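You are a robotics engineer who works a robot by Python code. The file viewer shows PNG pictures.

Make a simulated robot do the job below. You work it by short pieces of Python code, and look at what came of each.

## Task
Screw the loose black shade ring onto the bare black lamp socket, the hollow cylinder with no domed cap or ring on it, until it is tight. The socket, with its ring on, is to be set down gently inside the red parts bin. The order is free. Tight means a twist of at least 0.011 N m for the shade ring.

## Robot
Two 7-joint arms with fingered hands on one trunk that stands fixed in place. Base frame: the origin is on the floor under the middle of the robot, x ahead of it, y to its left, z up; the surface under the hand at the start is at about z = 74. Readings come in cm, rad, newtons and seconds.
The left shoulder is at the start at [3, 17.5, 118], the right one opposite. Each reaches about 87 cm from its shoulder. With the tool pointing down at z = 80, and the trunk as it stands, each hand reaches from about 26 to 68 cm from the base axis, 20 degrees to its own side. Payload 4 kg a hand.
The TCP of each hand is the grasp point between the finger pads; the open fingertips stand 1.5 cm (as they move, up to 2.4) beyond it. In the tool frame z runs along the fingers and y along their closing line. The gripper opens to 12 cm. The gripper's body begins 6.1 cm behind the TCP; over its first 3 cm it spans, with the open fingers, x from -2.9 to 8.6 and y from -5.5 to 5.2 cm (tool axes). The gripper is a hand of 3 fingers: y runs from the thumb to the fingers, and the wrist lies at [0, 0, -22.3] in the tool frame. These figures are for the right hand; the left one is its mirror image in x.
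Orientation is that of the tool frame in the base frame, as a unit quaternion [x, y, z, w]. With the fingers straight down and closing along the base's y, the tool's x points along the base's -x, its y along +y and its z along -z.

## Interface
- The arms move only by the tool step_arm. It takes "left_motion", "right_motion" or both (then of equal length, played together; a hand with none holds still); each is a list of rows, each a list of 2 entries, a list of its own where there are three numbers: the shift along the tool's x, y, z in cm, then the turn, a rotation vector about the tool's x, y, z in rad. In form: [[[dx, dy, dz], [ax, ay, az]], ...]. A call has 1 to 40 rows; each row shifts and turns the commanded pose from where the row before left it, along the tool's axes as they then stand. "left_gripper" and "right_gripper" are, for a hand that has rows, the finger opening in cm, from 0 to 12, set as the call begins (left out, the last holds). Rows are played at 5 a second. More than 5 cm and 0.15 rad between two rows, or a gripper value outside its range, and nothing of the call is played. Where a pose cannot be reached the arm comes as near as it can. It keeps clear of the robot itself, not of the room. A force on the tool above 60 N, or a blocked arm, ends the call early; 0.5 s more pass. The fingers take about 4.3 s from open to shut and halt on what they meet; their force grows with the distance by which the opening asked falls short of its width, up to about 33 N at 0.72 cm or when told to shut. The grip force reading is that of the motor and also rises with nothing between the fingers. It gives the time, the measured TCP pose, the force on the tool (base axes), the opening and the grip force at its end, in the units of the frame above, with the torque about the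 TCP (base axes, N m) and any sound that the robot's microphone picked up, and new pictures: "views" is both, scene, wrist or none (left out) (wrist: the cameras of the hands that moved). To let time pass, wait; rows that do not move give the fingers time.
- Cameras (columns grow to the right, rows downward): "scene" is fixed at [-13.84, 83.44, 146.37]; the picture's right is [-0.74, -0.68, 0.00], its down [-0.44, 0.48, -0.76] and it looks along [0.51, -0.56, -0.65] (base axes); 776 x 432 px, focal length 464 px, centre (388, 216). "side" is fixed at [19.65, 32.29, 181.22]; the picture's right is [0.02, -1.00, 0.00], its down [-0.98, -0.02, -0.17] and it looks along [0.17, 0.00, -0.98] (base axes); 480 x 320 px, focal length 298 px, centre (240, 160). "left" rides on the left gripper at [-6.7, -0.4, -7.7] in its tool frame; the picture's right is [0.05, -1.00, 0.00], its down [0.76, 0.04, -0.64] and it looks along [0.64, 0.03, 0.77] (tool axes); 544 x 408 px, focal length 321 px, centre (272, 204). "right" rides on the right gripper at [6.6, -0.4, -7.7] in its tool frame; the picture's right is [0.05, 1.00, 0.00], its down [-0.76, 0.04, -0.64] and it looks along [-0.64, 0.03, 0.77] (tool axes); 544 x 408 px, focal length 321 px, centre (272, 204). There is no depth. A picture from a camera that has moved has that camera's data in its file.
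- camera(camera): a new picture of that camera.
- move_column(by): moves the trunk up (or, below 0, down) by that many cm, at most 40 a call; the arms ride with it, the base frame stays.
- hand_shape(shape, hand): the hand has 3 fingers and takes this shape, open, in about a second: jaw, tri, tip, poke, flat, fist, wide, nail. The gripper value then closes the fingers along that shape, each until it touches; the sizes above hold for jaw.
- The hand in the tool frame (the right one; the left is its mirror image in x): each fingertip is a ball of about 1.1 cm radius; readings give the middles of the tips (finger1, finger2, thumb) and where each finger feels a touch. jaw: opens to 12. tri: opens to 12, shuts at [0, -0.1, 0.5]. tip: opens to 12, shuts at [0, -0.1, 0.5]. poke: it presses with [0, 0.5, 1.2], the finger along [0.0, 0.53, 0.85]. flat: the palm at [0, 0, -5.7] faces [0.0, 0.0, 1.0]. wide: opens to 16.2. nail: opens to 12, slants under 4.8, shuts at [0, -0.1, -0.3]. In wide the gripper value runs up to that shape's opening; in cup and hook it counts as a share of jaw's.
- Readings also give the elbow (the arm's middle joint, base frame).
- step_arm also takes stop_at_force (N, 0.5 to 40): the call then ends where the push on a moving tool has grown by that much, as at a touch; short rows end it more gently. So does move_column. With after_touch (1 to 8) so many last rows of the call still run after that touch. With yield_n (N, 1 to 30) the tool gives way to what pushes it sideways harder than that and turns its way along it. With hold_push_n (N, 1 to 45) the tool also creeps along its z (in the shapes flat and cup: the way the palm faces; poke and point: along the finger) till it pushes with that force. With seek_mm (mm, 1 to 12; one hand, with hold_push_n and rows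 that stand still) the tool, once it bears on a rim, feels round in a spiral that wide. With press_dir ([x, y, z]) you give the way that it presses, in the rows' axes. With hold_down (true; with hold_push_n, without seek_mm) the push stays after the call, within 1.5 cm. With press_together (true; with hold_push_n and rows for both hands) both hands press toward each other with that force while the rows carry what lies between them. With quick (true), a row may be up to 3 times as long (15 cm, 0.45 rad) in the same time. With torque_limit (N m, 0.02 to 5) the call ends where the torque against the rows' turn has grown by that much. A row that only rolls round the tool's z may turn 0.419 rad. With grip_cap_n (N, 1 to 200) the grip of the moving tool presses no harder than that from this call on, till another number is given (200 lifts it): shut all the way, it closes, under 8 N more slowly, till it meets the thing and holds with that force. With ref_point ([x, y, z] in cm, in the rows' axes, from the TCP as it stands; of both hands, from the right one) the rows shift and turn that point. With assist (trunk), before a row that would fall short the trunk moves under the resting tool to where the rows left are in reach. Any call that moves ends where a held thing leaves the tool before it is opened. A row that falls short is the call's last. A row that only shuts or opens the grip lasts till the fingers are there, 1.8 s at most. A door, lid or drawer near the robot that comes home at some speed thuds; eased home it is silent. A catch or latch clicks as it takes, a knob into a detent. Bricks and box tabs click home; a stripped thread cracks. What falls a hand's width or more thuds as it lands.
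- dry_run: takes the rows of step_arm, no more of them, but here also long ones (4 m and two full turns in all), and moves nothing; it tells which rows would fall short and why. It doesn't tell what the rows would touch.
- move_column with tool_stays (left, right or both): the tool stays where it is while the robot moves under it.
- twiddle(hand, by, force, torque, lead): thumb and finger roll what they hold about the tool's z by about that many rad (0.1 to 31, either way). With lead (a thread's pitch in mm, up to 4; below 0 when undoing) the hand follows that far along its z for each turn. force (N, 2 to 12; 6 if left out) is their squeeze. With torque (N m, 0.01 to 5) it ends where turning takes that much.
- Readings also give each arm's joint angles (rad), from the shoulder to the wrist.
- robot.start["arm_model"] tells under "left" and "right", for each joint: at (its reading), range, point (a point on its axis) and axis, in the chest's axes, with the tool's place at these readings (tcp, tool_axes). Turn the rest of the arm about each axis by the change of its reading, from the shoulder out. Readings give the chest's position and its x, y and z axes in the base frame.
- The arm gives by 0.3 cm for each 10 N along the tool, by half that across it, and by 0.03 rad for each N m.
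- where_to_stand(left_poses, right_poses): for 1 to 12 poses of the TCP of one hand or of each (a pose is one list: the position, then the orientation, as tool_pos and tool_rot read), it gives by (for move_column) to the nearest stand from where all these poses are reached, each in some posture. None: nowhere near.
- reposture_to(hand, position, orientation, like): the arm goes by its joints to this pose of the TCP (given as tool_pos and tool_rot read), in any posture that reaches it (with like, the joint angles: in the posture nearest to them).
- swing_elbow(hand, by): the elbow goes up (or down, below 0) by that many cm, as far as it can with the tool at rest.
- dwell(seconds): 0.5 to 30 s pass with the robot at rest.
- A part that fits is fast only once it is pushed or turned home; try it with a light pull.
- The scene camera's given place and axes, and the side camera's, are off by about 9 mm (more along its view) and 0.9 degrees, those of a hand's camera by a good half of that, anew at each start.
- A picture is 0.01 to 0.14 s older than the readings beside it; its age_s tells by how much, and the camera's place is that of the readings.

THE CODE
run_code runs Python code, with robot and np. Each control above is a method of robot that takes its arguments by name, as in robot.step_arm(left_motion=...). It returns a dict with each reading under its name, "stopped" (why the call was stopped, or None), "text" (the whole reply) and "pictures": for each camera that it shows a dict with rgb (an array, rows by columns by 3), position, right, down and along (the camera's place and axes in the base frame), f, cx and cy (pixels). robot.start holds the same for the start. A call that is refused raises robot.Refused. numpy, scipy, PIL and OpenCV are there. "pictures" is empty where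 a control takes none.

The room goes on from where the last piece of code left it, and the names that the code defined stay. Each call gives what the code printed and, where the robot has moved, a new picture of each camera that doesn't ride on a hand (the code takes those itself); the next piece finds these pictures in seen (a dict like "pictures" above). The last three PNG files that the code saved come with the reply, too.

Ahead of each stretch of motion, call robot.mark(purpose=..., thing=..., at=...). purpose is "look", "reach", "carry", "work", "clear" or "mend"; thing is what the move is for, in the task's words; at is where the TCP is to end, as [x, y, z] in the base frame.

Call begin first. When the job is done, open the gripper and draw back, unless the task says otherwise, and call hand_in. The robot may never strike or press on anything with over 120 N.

Request:
begin()

```text
The code runs in /workdir/runs/start0.
t: 0.0
left_tool_pos: [32.35, 38.58, 114.46]
left_tool_rot: [-0.001, 1.0, -0.001, -0.001]
left_wrist_force: [-0.7, -0.5, 0.3]
left_ft_torque: [0.01, -0.02, -0.01]
left_grip_width: 11.98
left_grasp_force: 0.1
left_shape: jaw
left_fingertips: [[-1.53, 7.19, 0.52], [1.54, 7.16, 0.47], [0.0, -7.16, 0.31]]
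left_joint angles: [0.365, -0.033, -0.061, 2.0, -0.37, 1.054, 1.309]
left_elbow: [5.27, 30.08, 149.12]
right_tool_pos: [51.67, 0.07, 107.71]
right_tool_rot: [0.0, 1.0, -0.001, 0.001]
right_wrist_force: [-0.4, 0.5, -0.8]
right_ft_torque: [0.01, -0.01, 0.0]
right_grip_width: 12.0
right_grasp_force: 0.1
right_shape: jaw
right_fingertips: [[1.48, 7.01, 0.47], [-1.51, 7.01, 0.48], [0.03, -7.2, 0.28]]
right_joint angles: [-0.367, 0.787, 0.056, 1.429, -0.405, 1.105, -0.946]
right_elbow: [27.16, -15.65, 140.95]
trunk travel left (down, up): [-24.2, 29.8]
chest position: [0.03, 0.03, 117.9]
chest axes: [[1.0, 0.0, -0.0003], [0.0, 1.0, -0.0001], [0.0003, 0.0001, 1.0]]
at 0 s; pictures: scene, side
```

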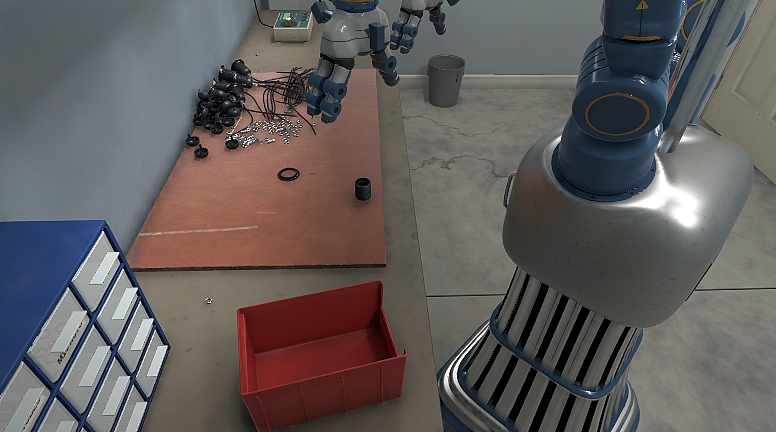

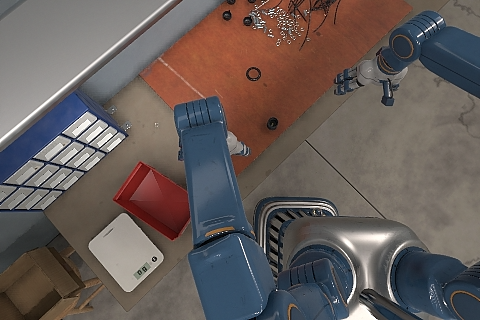

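```python
import numpy as np, json
from PIL import Image
for k,v in robot.start.items():
    if k not in('pictures','text'): print(k, v)
P={}
for c in ['scene','side','left','right']:
    r=robot.camera(camera=c); p=r['pictures'][c]; P[c]=p
    print(c,{k:v for k,v in p.items() if k!='rgb'})
Image.fromarray(P['scene']['rgb']).crop((150,40,450,280)).resize((1200,960),Image.LANCZOS).save('a.png')
Image.fromarray(np.hstack([P['left']['rgb'],P['right']['rgb']])).save('b.png')
Image.fromarray(P['side']['rgb']).resize((1440,960),Image.LANCZOS).save('c.png')
```

```text
stopped None
t 0.0
left_tool_pos [32.35, 38.58, 114.46]
left_tool_rot [-0.001, 1.0, -0.001, -0.001]
left_wrist_force [-0.7, -0.5, 0.3]
left_ft_torque [0.01, -0.02, -0.01]
left_grip_width 11.98
left_grasp_force 0.1
left_shape jaw
left_fingertips [[-1.53, 7.19, 0.52], [1.54, 7.16, 0.47], [0.0, -7.16, 0.31]]
left_joint angles [0.365, -0.033, -0.061, 2.0, -0.37, 1.054, 1.309]
left_elbow [5.27, 30.08, 149.12]
right_tool_pos [51.67, 0.07, 107.71]
right_tool_rot [0.0, 1.0, -0.001, 0.001]
right_wrist_force [-0.4, 0.5, -0.8]
right_ft_torque [0.01, -0.01, 0.0]
right_grip_width 12.0
right_grasp_force 0.1
right_shape jaw
right_fingertips [[1.48, 7.01, 0.47], [-1.51, 7.01, 0.48], [0.03, -7.2, 0.28]]
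right_joint angles [-0.367, 0.787, 0.056, 1.429, -0.405, 1.105, -0.946]
right_elbow [27.16, -15.65, 140.95]
trunk travel left (down, up) [-24.2, 29.8]
chest position [0.03, 0.03, 117.9]
chest axes [[1.0, 0.0, -0.0003], [0.0, 1.0, -0.0001], [0.0003, 0.0001, 1.0]]
arm_model {'left': {'at': [0.36442, -0.03246, -0.06161, 2.00085, -0.36966, 1.05383, 1.3097], 'range': [[-2.25147, 2.25147], [-1.46608, 2.05949], [-2.56563, 2.56563], [0.03491, 2.56563], [-2.86234, 2.86234], [-2.00713, 2.00713], [-3.00197, 3.00197]], 'point': [[2.97, 12.01, -15.01], [2.96, 17.49, 0.02], [2.65, 20.81, 9.43], [5.22, 29.97, 31.0], [14.74, 33.86, 29.06], [32.29, 38.55, 18.75], [32.29, 38.55, 11.75]], 'axis': [[-0.0003, 0.3429, 0.9394], [-0.3563, 0.8777, -0.3205], [0.0306, -0.3318, -0.9429], [-0.4131, 0.8548, -0.3142], [-0.8401, -0.2244, 0.4939], [-0.2581, 0.9661, 0.0], [-0.0003, 0.0, 1.0]], 'slides': [False, False, False, False, False, False, False], 'tcp': [32.3, 38.55, -3.51], 'tool_axes': [[-1.0, 0.0001, -0.0003], [0.0001, 1.0, 0.0], [0.0003, 0.0, -1.0]]}, 'right': {'at': [-0.366, 0.78784, 0.05533, 1.42925, -0.40457, 1.10479, -0.94667], 'range': [[-2.25147, 2.25147], [-1.46608, 2.05949], [-2.56563, 2.56563], [0.03491, 2.56563], [-2.86234, 2.86234], [-2.00713, 2.00713], [-3.00197, 3.00197]], 'point': [[2.97, -12.02, -15.01], [2.96, -17.51, 0.02], [9.57, -17.54, 7.51], [27.28, -15.72, 22.96], [36.44, -10.87, 21.5], [51.58, 0.04, 12.12], [51.59, 0.04, 5.12]], 'axis': [[0.0003, 0.3429, -0.9394], [-0.358, 0.8771, 0.3201], [0.6616, -0.0036, 0.7498], [-0.3939, 0.8493, 0.3516], [0.725, 0.5222, -0.4491], [-0.5845, 0.8114, -0.0002], [0.0003, 0.0, -1.0]], 'slides': [False, False, False, False, False, False, False], 'tcp': [51.59, 0.04, -10.14], 'tool_axes': [[-1.0, -0.0001, -0.0003], [-0.0001, 1.0, 0.0], [0.0003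, 0.0, -1.0]]}}
scene {'position': array([-13.84,  83.44, 146.37]), 'right': array([-0.7373, -0.6755,  0.    ]), 'down': array([-0.4388,  0.479 , -0.7603]), 'along': array([ 0.5136, -0.5606, -0.6496]), 'f': 464.1, 'cx': 388.0, 'cy': 216.0, 'age_s': 0.017}
side {'position': array([ 19.65,  32.29, 181.22]), 'right': array([ 0.0186, -0.9998,  0.    ]), 'down': array([-0.9845, -0.0183, -0.1746]), 'along': array([ 0.1746,  0.0033, -0.9846]), 'f': 298.0, 'cx': 240.0, 'cy': 160.0, 'age_s': 0.023}
left {'position': array([ 39.07,  38.2 , 122.15]), 'right': array([-0.0528, -0.9986, -0.0012]), 'down': array([-0.7648,  0.0397,  0.6431]), 'along': array([-0.6421,  0.0349, -0.7657]), 'f': 320.9, 'cx': 272.0, 'cy': 204.0, 'age_s': 0.037}
right {'position': array([ 45.14,  -0.29, 115.35]), 'right': array([-5.310e-02,  9.986e-01, -1.000e-04]), 'down': array([0.7637, 0.0407, 0.6442]), 'along': array([ 0.6433,  0.0341, -0.7648]), 'f': 320.9, 'cx': 272.0, 'cy': 204.0, 'age_s': 0.045}
at 0 s; pictures: a.png, b.png, c.png
```

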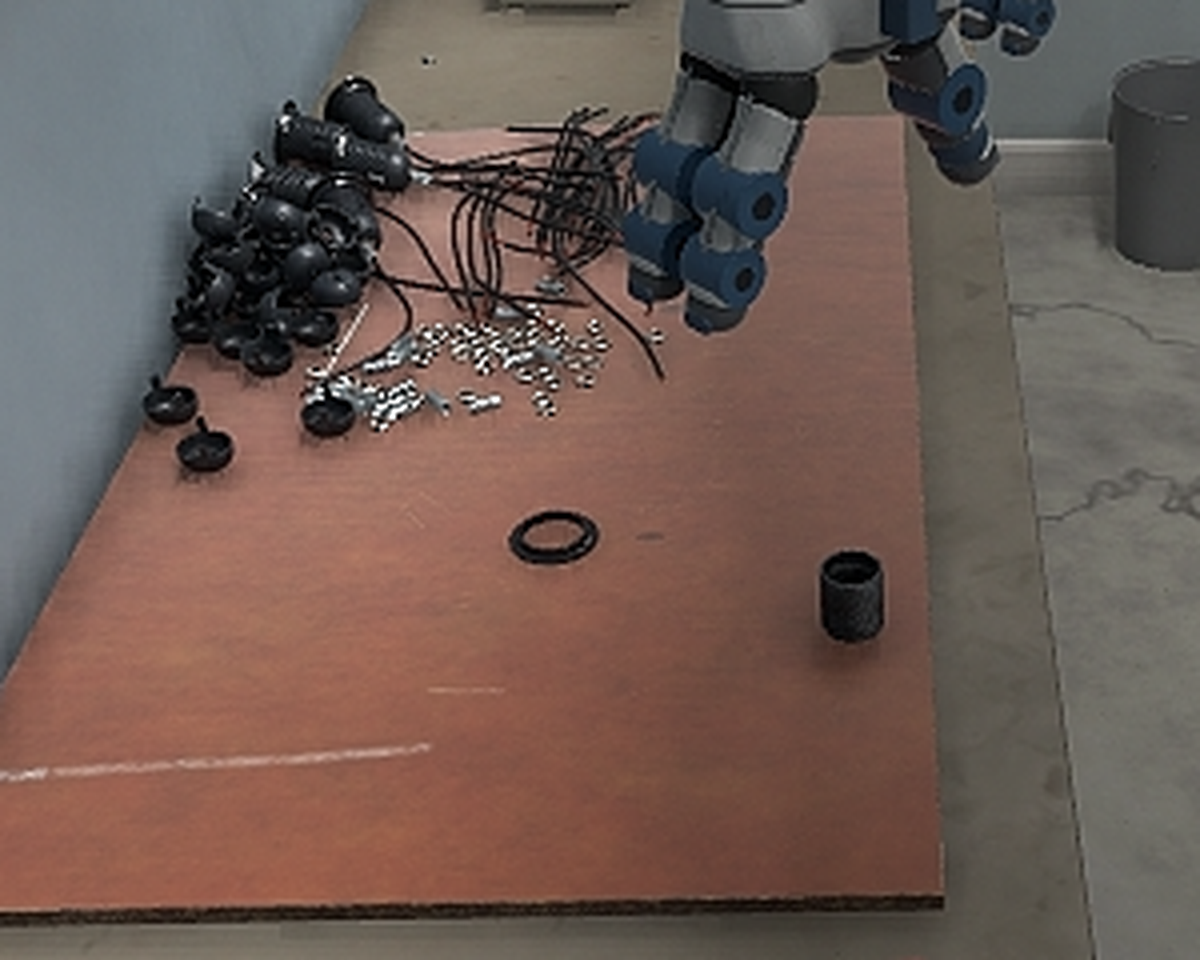

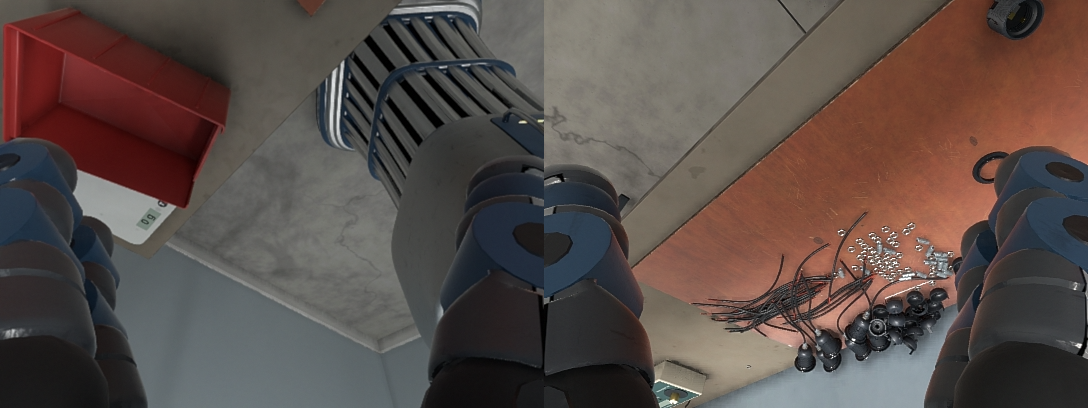

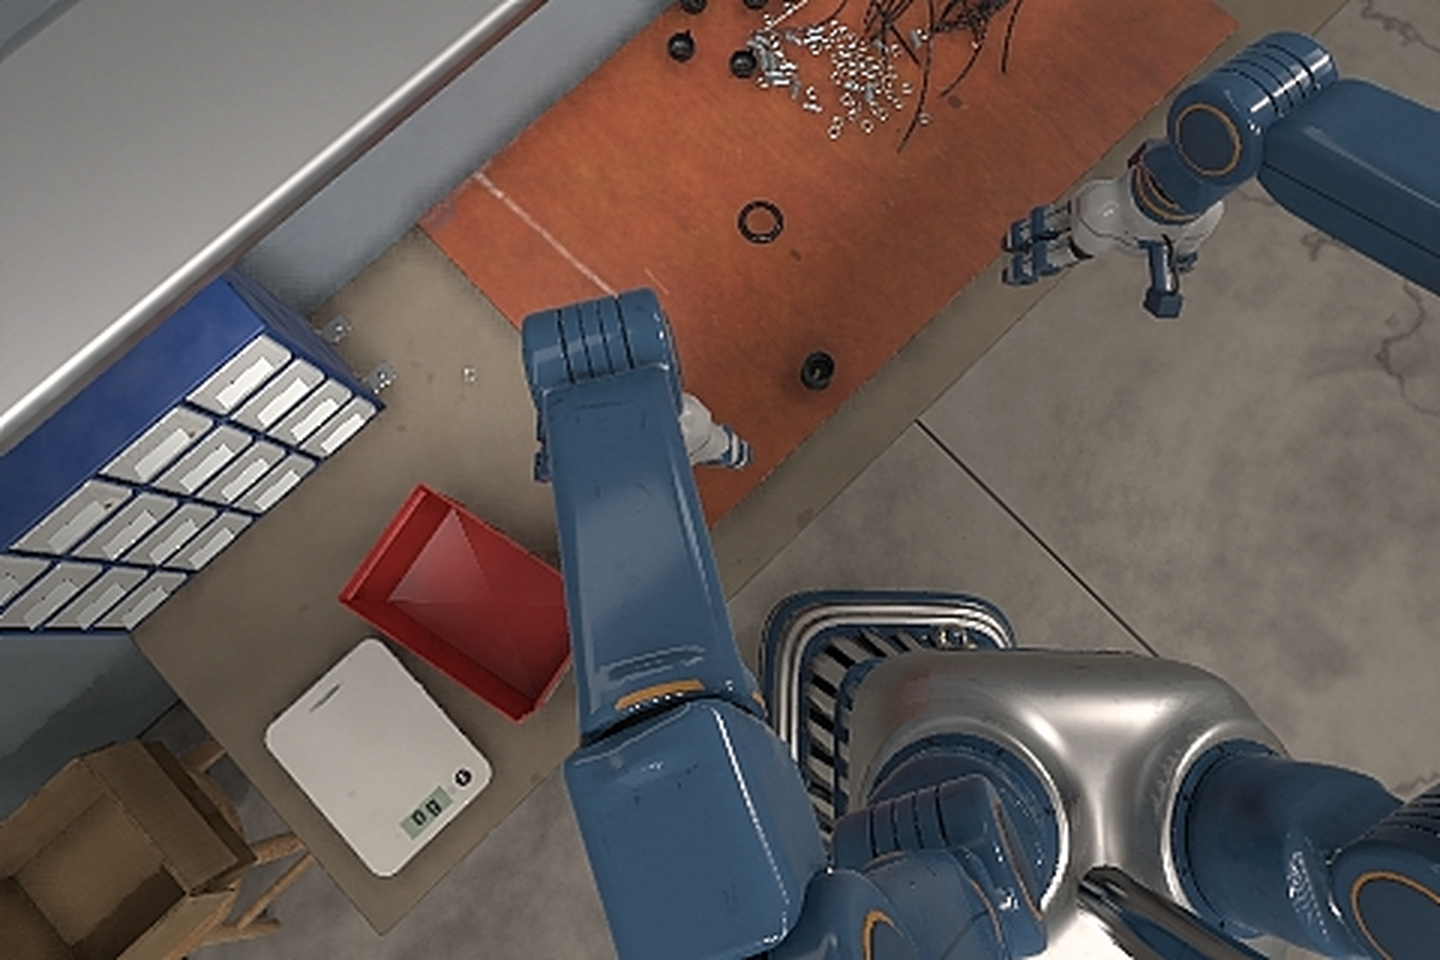

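```python
from scipy.spatial.transform import Rotation as Rot
import cv2
def ray(p,u,v):
    d=np.array(p['along'])+np.array(p['right'])*(u-p['cx'])/p['f']+np.array(p['down'])*(v-p['cy'])/p['f']
    return np.array(p['position'],float),d/np.linalg.norm(d)
def onz(p,u,v,z):
    o,d=ray(p,u,v); return o+d*(z-o[2])/d[2]
def proj(p,X):
    X=np.array(X,float)-p['position']; z=X@p['along']
    return np.stack([p['cx']+p['f']*(X@p['right'])/z,p['cy']+p['f']*(X@p['down'])/z],-1)
def tri(obs):
    A=np.zeros((3,3));b=np.zeros(3)
    for p,u,v in obs:
        o,d=ray(p,u,v);M=np.eye(3)-np.outer(d,d);A+=M;b+=M@o
    X=np.linalg.solve(A,b)
    return X.round(2),[ (proj(p,X)-[u,v]).round(1) for p,u,v in obs]
def avg(c,n=8):
    ims=[]
    for i in range(n):
        p=robot.camera(camera=c)['pictures'][c]; ims.append(p['rgb'].astype(float))
    p=dict(p); p['rgb']=np.mean(ims,0).round().astype(np.uint8); return p
def crop(p,u,v,h,s,gam=1.0):
    im=Image.fromarray((255*(p['rgb']/255.)**gam).astype(np.uint8)).crop((u-h,v-h,u+h,v+h)).resize((2*h*s,2*h*s),Image.BICUBIC)
    return np.array(im)
for c in ['scene','side','left','right']: P[c]=avg(c,4)
row1=np.hstack([crop(P['scene'],288,174,20,12,.6),crop(P['scene'],363,188,20,12,.6),crop(P['side'],253,74,20,12,.6)])
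row2=np.hstack([crop(P['side'],272,123,20,12,.6),crop(P['right'],470,20,40,6,.6),crop(P['right'],450,168,40,6,.6)])
Image.fromarray(np.vstack([row1,row2])).save('a.png')
print(robot.camera(camera='side')['text'])
```

```text
taken
at 0 s; pictures: a.png
```

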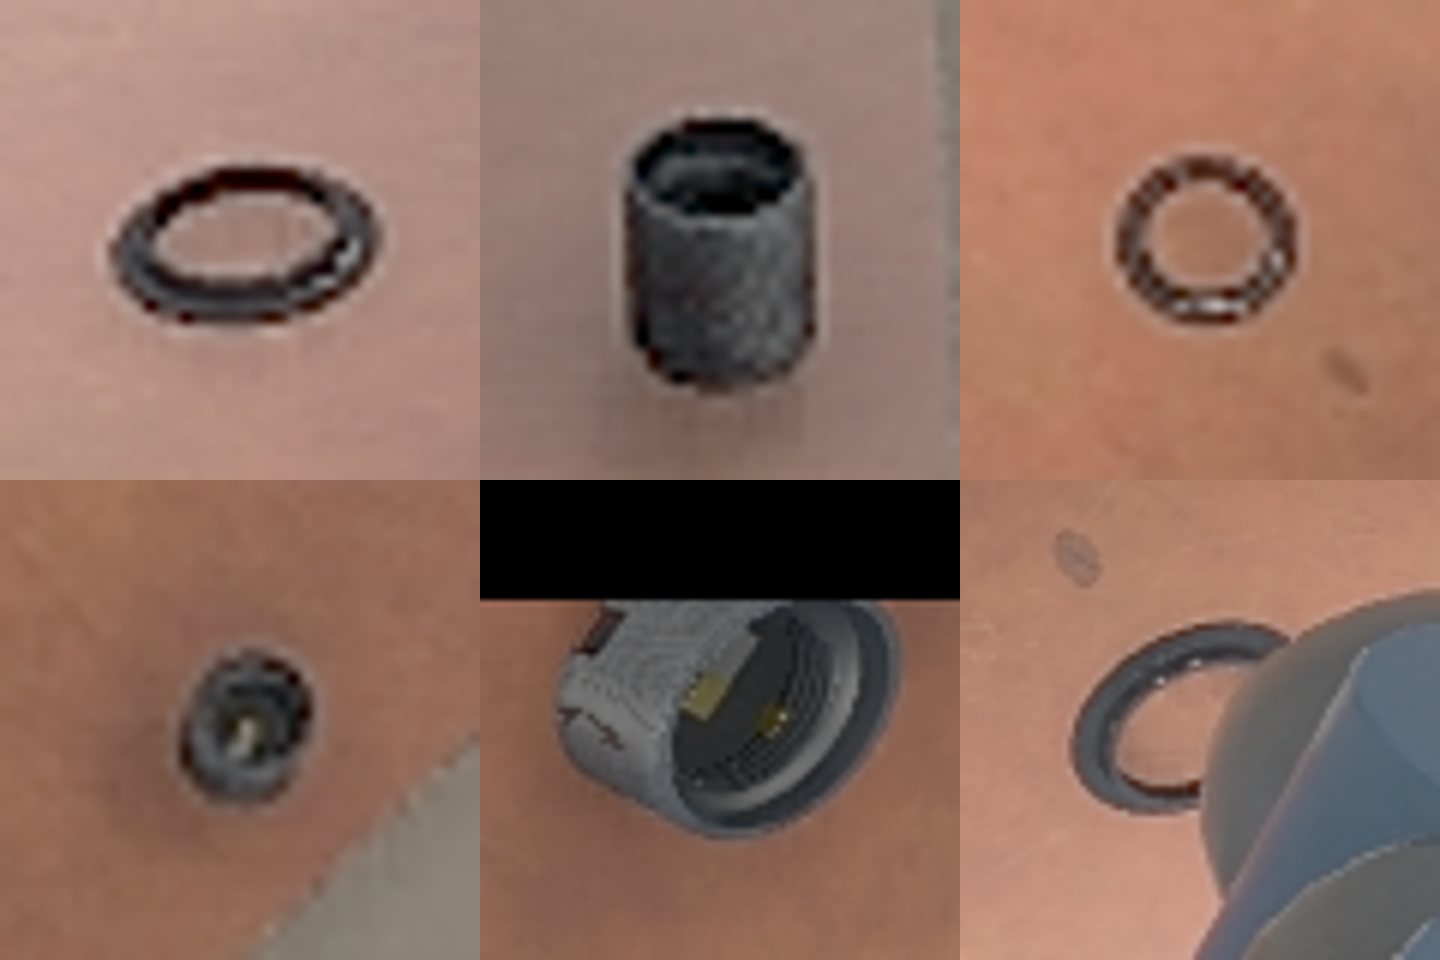

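```python
S,D,L,Rr=P['scene'],P['side'],P['left'],P['right']
print('ring',tri([(S,288.5,174.25),(D,253.6,74),(Rr,450,167.7)]))
print('socktop',tri([(S,363,182.2),(D,273.1,122.2),(Rr,480.5,18.7)]))
print('spot',tri([(S,312.5,174.2),(D,265.1,84.8),(Rr,429.5,140.8)]))
print('ring',tri([(S,288.5,174.25),(D,253.6,74)]),tri([(D,253.6,74),(Rr,450,167.7)]),tri([(S,288.5,174.25),(Rr,450,167.7)]))
print('board corner',tri([(S,385.8,264),(L,311,15)]))
for z in (74,75,76):
    print(z,onz(S,288.5,174.25,z),onz(D,253.6,74,z),onz(Rr,450,167.7,z))
    print('  ring dia',np.linalg.norm(onz(D,246,74,z)-onz(D,261.2,74,z)),' sock',np.linalg.norm(onz(S,355.3,183,z+5)-onz(S,370.8,183,z+5)), onz(S,363,195.5,z))
Image.fromarray(S['rgb']).crop((220,260,430,432)).resize((1260,1032),Image.BICUBIC).save('a.png')
Image.fromarray(L['rgb']).crop((0,0,340,260)).resize((1360,1040),Image.BICUBIC).save('b.png')
Image.fromarray(D['rgb']).crop((100,150,210,250)).resize((1100,1000),Image.BICUBIC).save('c.png')
```

```text
ring (array([71.26, 28.  , 75.78]), [array([2.2, 2.4]), array([0.3, 0.6]), array([1.5, 7. ])])
socktop (array([51.11, 20.92, 79.78]), [array([1.5, 1.3]), array([0.7, 0.9]), array([2.2, 8.6])])
spot (array([67.12, 23.5 , 75.47]), [array([2. , 2.3]), array([0.5, 0.7]), array([2. , 7.2])])
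ring (array([71.28, 28.28, 76.62]), [array([0.8, 0.2]), array([-0.4, -0.5])]) (array([71.46, 28.17, 74.61]), [array([-0.3,  1.5]), array([-1.3,  3.7])]) (array([71.09, 27.94, 75.8 ]), [array([2.8, 2.5]), array([1.7, 6.1])])
board corner (array([31.39, 34.14, 76.24]), [array([ 2. , -0.5]), array([-2.7, -2.3])])
74 [74.71005893 26.30301873 74.        ] [72.39466114 28.03806829 74.        ] [71.17513596 28.50694749 74.        ]
  ring dia 5.853908387493541  sock 3.7779617662138265 [53.44105818 19.36952239 74.        ]
75 [73.48648481 27.0925307  75.        ] [71.90273183 28.07772444 75.        ] [70.54550752 27.81052796 75.        ]
  ring dia 5.79931121917146  sock 3.721883960570162 [52.51137657 20.25484058 75.        ]
76 [72.26291069 27.88204267 76.        ] [71.41080251 28.11738058 76.        ] [69.91587909 27.11410843 76.        ]
  ring dia 5.744714050849377  sock 3.6658061549265093 [51.58169495 21.14015878 76.        ]
at 0 s; pictures: a.png, b.png, c.png
```

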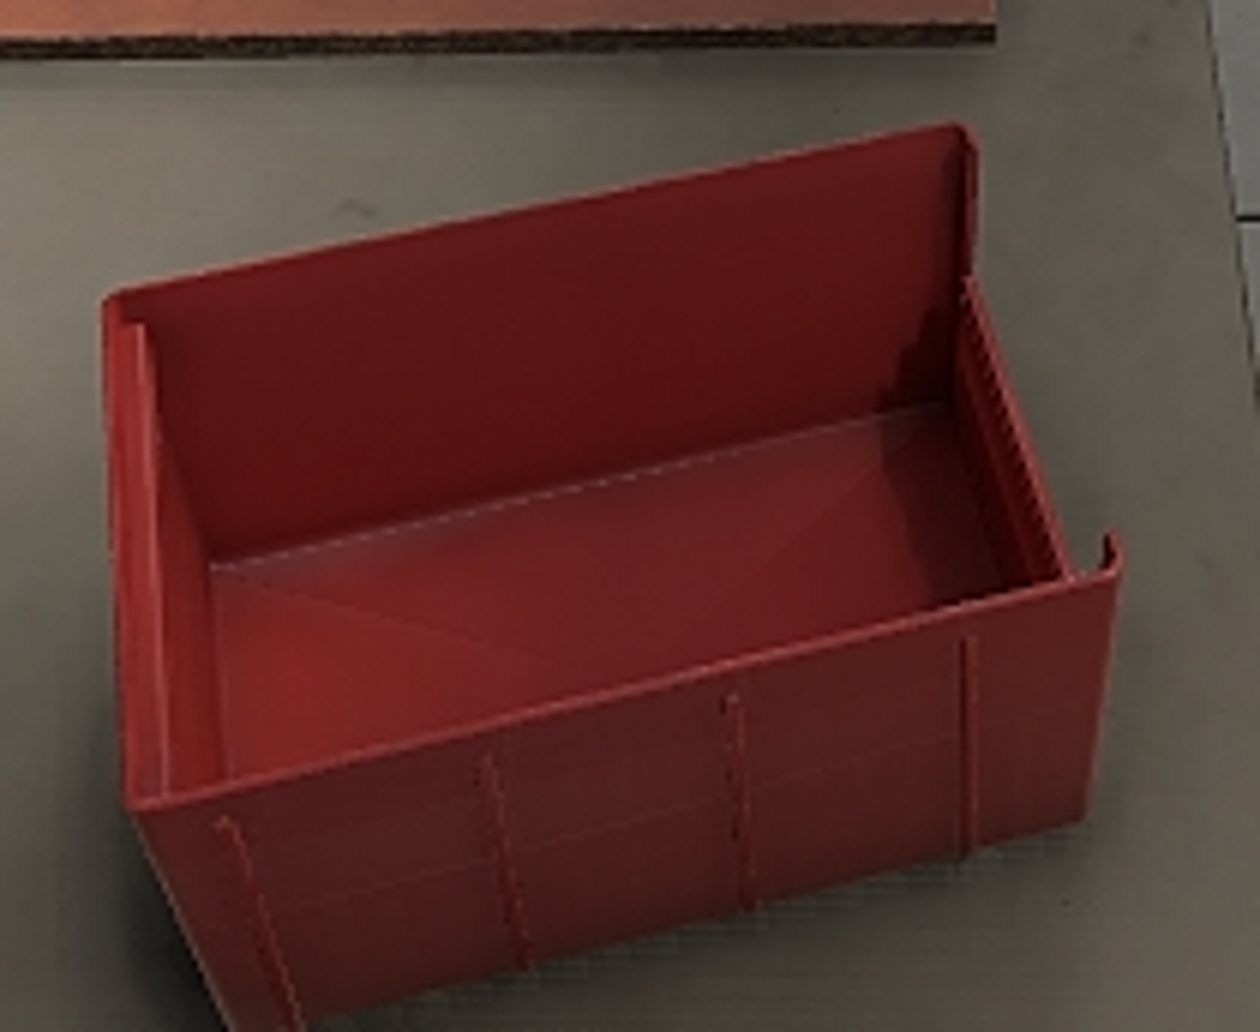

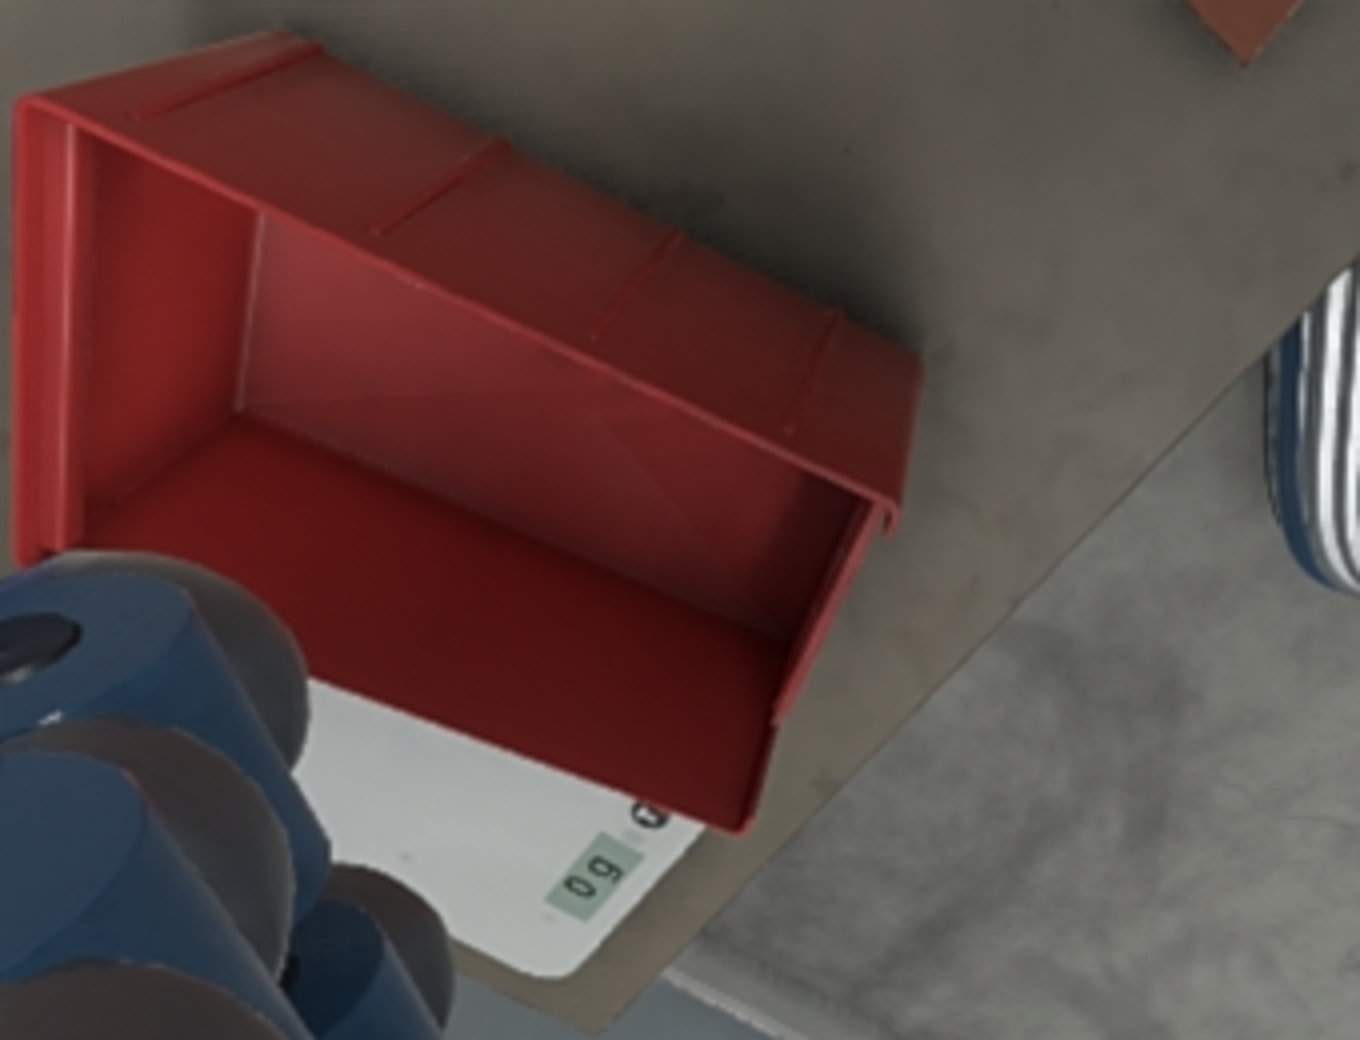

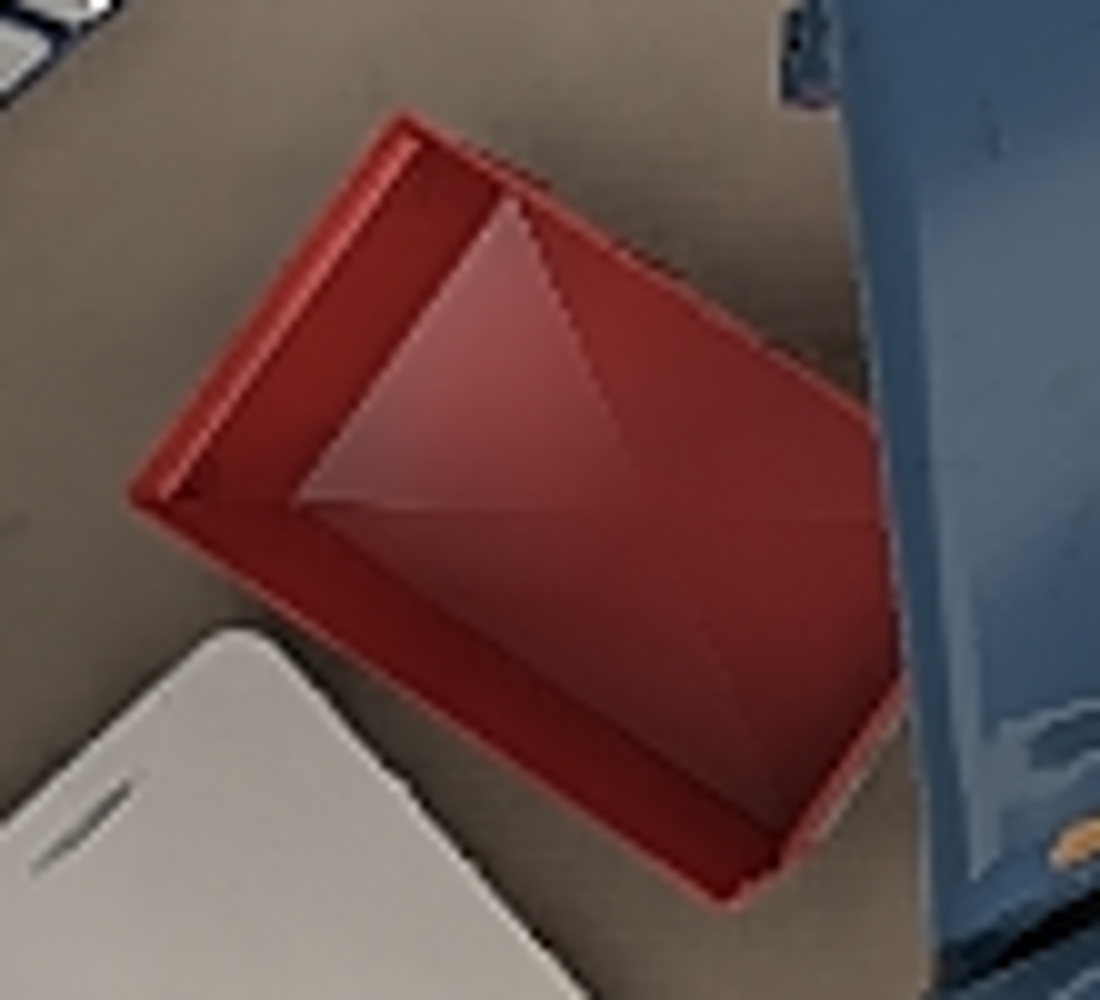

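```python
from scipy.optimize import least_squares
obs={'ring':[('scene',288.5,174.25),('side',253.6,74),('right',450,167.7)],
'stop':[('scene',363,182.2),('side',273.1,122.2),('right',480.5,18.7)],
'spot':[('scene',312.5,174.2),('side',265.1,84.8),('right',429.5,140.8)],
'bc':[('scene',385.8,263.7),('left',311,16)],
'A':[('scene',238,309.5),('left',5.5,25),('side',140,161.5)],
'B':[('scene',380.8,280.8),('left',224.3,126.3)],
'C':[('scene',406.3,355.8),('left',185.8,207.5),('side',172.5,240.5)],
'D':[('scene',241.7,394.2),('left',5,140),('side',113.2,199.5)],
'Dfloor':[('left',60,102),('side',129.5,200)],
'Afloor':[('scene',255,354.8),('side',151.2,169.7)],
'bc2':[('scene',376,69),('side',413.3,7.3)],
}
def adj(p,x):
    q=dict(p);R=Rot.from_rotvec(x[3:]);q['position']=p['position']+x[:3]
    for k in('right','down','along'): q[k]=R.apply(p[k])
    return q
cams=['scene','side','left','right'];names=list(obs)
X0=np.array([tri([(P[c],u,v) for c,u,v in obs[n]])[0] for n in names])
def res(x):
    Q={c:adj(P[c],x[6*i:6*i+6]) for i,c in enumerate(cams)};X=x[24:].reshape(-1,3);r=[]
    for n,Xn in zip(names,X):
        for c,u,v in obs[n]: r+=list((proj(Q[c],Xn)-[u,v])/0.6)
    for i,c in enumerate(cams):
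        s=1 if i<2 else .55
        r+=list(x[6*i:6*i+3]/(.55*s))+list(x[6*i+3:6*i+6]/(.009*s))
    return np.array(r)
o=least_squares(res,np.r_[np.zeros(24),X0.ravel()])
print(o.cost,o.x[:24].reshape(4,6).round(3))
PT=dict(zip(names,o.x[24:].reshape(-1,3)))
for n in names: print(n,PT[n].round(2))
Q={c:adj(P[c],o.x[6*i:6*i+6]) for i,c in enumerate(cams)}
```

```text
7.217557664737179 [[ 0.04  -0.482 -0.447 -0.002  0.016  0.005]
 [-0.542 -0.169  0.598  0.     0.008  0.003]
 [ 0.179  0.113 -0.15  -0.    -0.003 -0.005]
 [-0.027  0.084  0.104  0.002 -0.001  0.001]]
ring [70.68 28.14 74.94]
stop [50.51 21.02 79.  ]
spot [66.57 23.59 74.58]
bc [31.07 33.81 74.78]
A [34.03 65.04 86.33]
B [21.88 45.13 86.1 ]
C [ 9.31 52.88 85.99]
D [21.66 72.72 86.18]
Dfloor [21.85 71.52 74.86]
Afloor [33.15 64.94 74.3 ]
bc2 [100.59 -35.43  74.45]
at 0 s; pictures: none, as the robot has not moved
```

```python
R0=Rot.from_quat([0,1,0,0])
def ori(az,tilt,roll=0):
    # fingers lean outward toward azimuth az by tilt; roll about tool z
    return Rot.from_euler('z',az,degrees=True)*Rot.from_euler('y',-tilt,degrees=True)*R0*Rot.from_euler('z',roll,degrees=True)
print(ori(0,20).as_matrix().round(2))
def pose(p,R): return [float(a) for a in p]+[float(a) for a in R.as_quat()]
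for t in (0,8,10,12,14,16,18,20,25,30,35,40):
    try:
        r=robot.where_to_stand(left_poses=[pose([70.7,28.1,76],ori(9,t))]); print(t,r['text'])
    except Exception as e: print(t,e)
for t in (45,60,70,80,90):
  for roll in (0,180):
    r=robot.where_to_stand(right_poses=[pose([50.5,21,76.2],ori(42,t,roll))]); print('R',t,roll,r['text'])
Image.fromarray(np.hstack([crop(P['scene'],325,95,35,10,.7),crop(P['scene'],405,45,35,10,.7)])).save('a.png')
Image.fromarray(crop(P['right'],330,320,88,6,.55)).save('b.png')
Image.fromarray(crop(P['scene'],222,100,45,11,.55)).save('c.png')
```

```text
[[-0.94  0.    0.34]
 [ 0.    1.    0.  ]
 [-0.34  0.   -0.94]]
0 by: None
8 by: None
10 by: None
12 by: None
14 by: None
16 by: None
18 by: None
20 by: -20.0
25 by: -20.0
30 by: -20.0
35 by: -20.0
40 by: -20.0
R 45 0 by: -10.0
R 45 180 by: -10.0
R 60 0 by: 0.0
R 60 180 by: 0.0
R 70 0 by: -10.0
R 70 180 by: -10.0
R 80 0 by: -10.0
R 80 180 by: -10.0
R 90 0 by: -10.0
R 90 180 by: -10.0
at 0 s; pictures: scene, side, a.png, b.png, c.png
```

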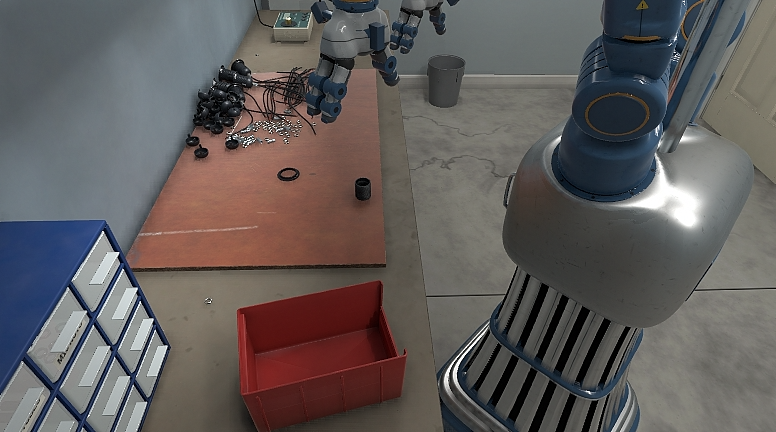

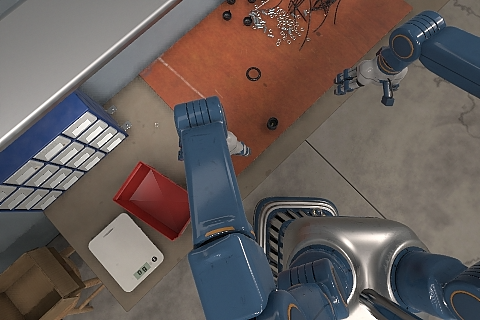

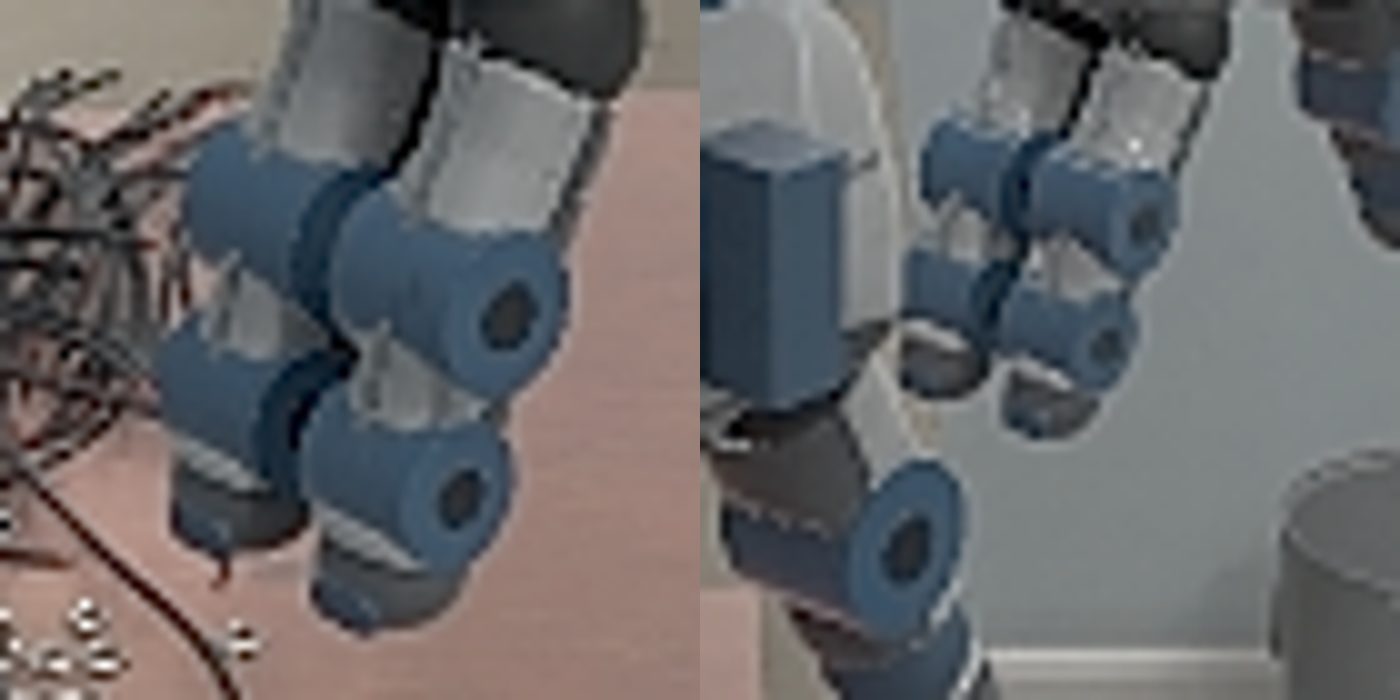

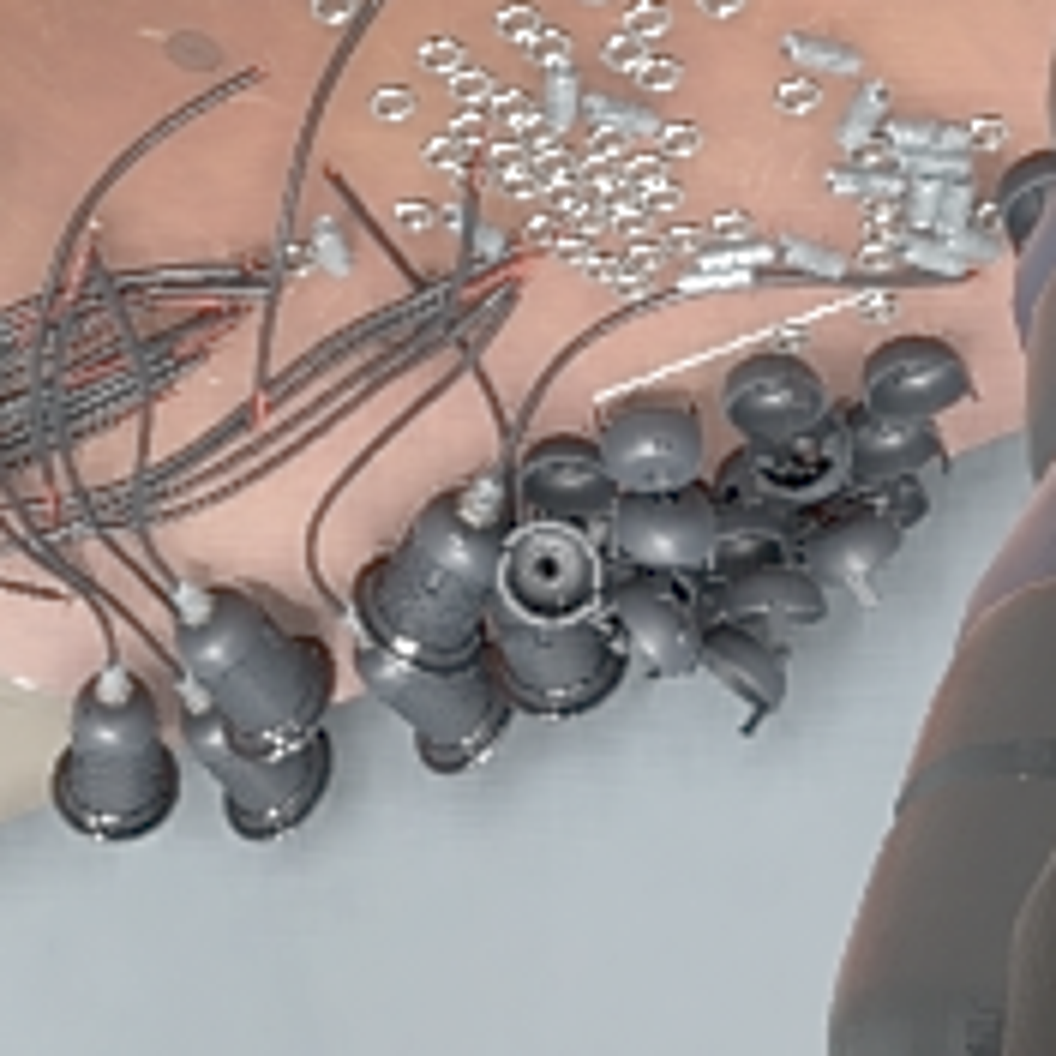

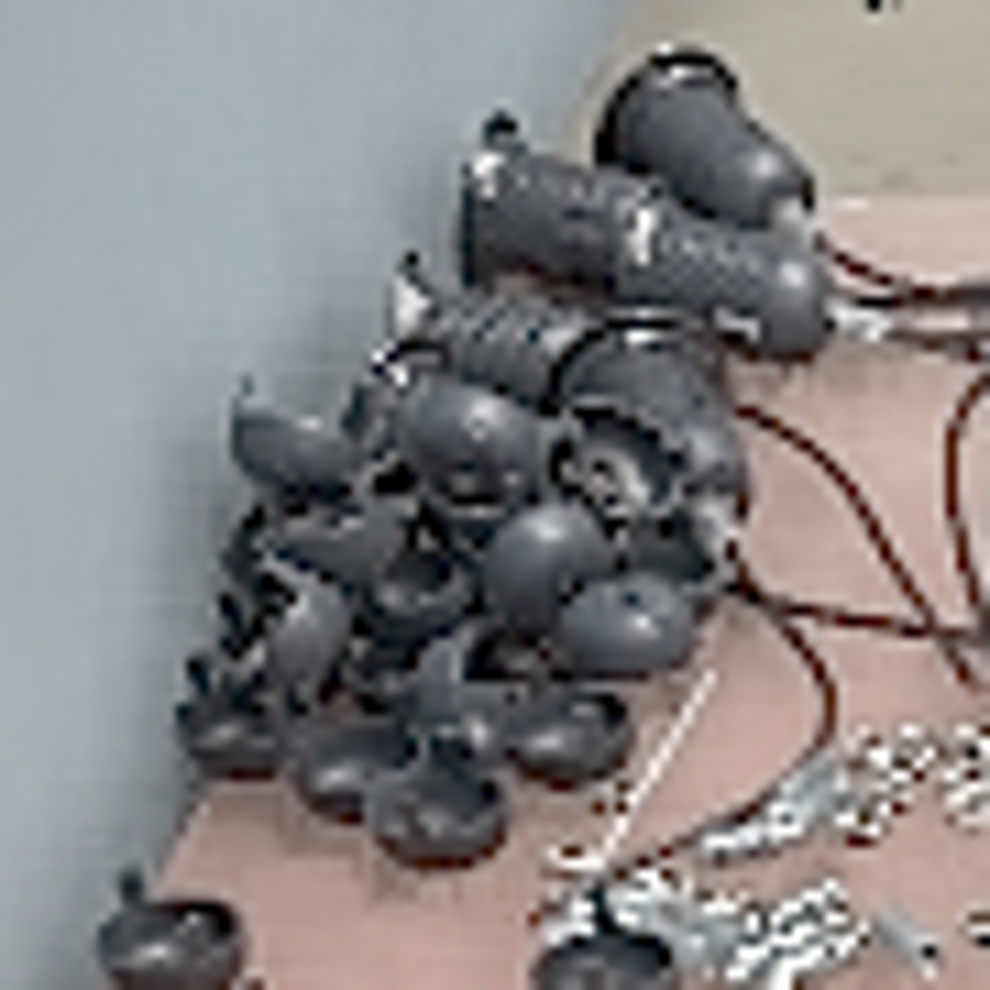

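```python
from scipy.spatial.transform import Slerp
print(robot.where_to_stand(left_poses=[pose([70.7,28.1,76],ori(9,22)),pose([50.5,21,80],ori(9,0)),pose([21.7,58.9,94],ori(-30,0)),pose([21.7,58.9,78],ori(-30,0))])['text'])
ST=dict(robot.start); LOG=[]
def upd(r):
    for k,v in r.items():
        if k!='pictures': ST[k]=v
    LOG.append(r); return r
def cur(h='left'): return np.array(ST[h+'_tool_pos'],float),Rot.from_quat(ST[h+'_tool_rot'])
def rows_from(p0,Ra,poses):
    rows=[]
    for p,R in poses:
        rows.append([Ra.inv().apply(p-p0).tolist(),(Ra.inv()*R).as_rotvec().tolist()]); p0,Ra=p,R
    return rows
def line(p1,R1,h='left',v=3.5,w=0.12,via=None,start=None,n=None):
    p0,Ra=start or cur(h); p1=np.array(p1,float)
    pts=[p0]+[np.array(a,float) for a in (via or [])]+[p1]
    def bez(s):
        q=pts
        while len(q)>1: q=[a*(1-s)+b*s for a,b in zip(q[:-1],q[1:])]
        return q[0]
    ss=np.linspace(0,1,200);C=np.array([bez(s) for s in ss]);Lc=np.r_[0,np.cumsum(np.linalg.norm(np.diff(C,axis=0),axis=1))]+ss*1e-6
    ang=(Ra.inv()*R1).magnitude()
    n=n or int(np.ceil(max(Lc[-1]/v,ang/w)))+1
    wt=np.ones(n)
    if n>2: wt[0]=wt[-1]=.5
    f=np.clip(np.cumsum(wt)/wt.sum(),0,1); sl=Slerp([0,1],Rot.concatenate([Ra,R1]))
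    return rows_from(p0,Ra,[(bez(np.interp(a*Lc[-1],Lc,ss)),sl(a)) for a in f])
def show(r,h='left'):
    print('\n'.join(l for l in r['text'].split('\n') if not l.startswith(('right' if h=='left' else 'left','chest axes'))))
robot.mark(purpose='reach',thing='loose black shade ring',at=[70.7,28.1,76.2])
r=upd(robot.move_column(by=-20)); show(r)
rows=line([54,31.5,89],ori(6,13))
print(robot.dry_run(left_motion=rows)['text'])
r=upd(robot.step_arm(left_motion=rows)); show(r)
V1=avg('left',4); V1['pose']=cur()
Image.fromarray(V1['rgb']).resize((1088,816),Image.BICUBIC).save('a.png')
```

```text
by: -20.0
t: 3.0
left_tool_pos: [32.36, 38.54, 94.54]
left_tool_rot: [-0.001, 1.0, -0.001, -0.001]
left_wrist_force: [0.4, 0.3, 0.9]
left_ft_torque: [-0.02, 0.01, -0.03]
left_grip_width: 11.98
left_grasp_force: 0.0
left_shape: jaw
left_fingertips: [[-1.53, 7.19, 0.52], [1.54, 7.16, 0.47], [0.0, -7.16, 0.31]]
left_joint angles: [0.323, -0.033, -0.099, 1.998, -0.37, 1.058, 1.311]
left_elbow: [5.3, 30.12, 128.82]
trunk travel left (down, up): [-4.2, 49.8]
chest position: [-0.03, -0.08, 98.03]
every row is in reach
left fingertips at the last pose, as now bent (base frame): [[54.8, 38.7, 88.8], [51.9, 38.4, 88.1], [54.8, 24.3, 88.6]]
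t: 5.2
left_tool_pos: [53.81, 31.25, 88.76]
left_tool_rot: [-0.049, 0.992, 0.006, 0.115]
left_wrist_force: [-0.4, -0.2, -0.5]
left_ft_torque: [-0.02, -0.02, -0.02]
left_grip_width: 11.98
left_grasp_force: 0.1
left_shape: jaw
left_fingertips: [[-1.53, 7.19, 0.52], [1.54, 7.16, 0.47], [0.0, -7.16, 0.31]]
left_joint angles: [0.18, 0.456, 0.005, 1.625, -0.445, 0.808, 1.723]
left_elbow: [20.43, 30.06, 123.74]
left joints allow a turn about the tool's z of: [5.061, -2.269]
trunk travel left (down, up): [-4.2, 49.8]
chest position: [-0.02, -0.09, 97.99]
at 5 s; pictures: scene, side, a.png
```

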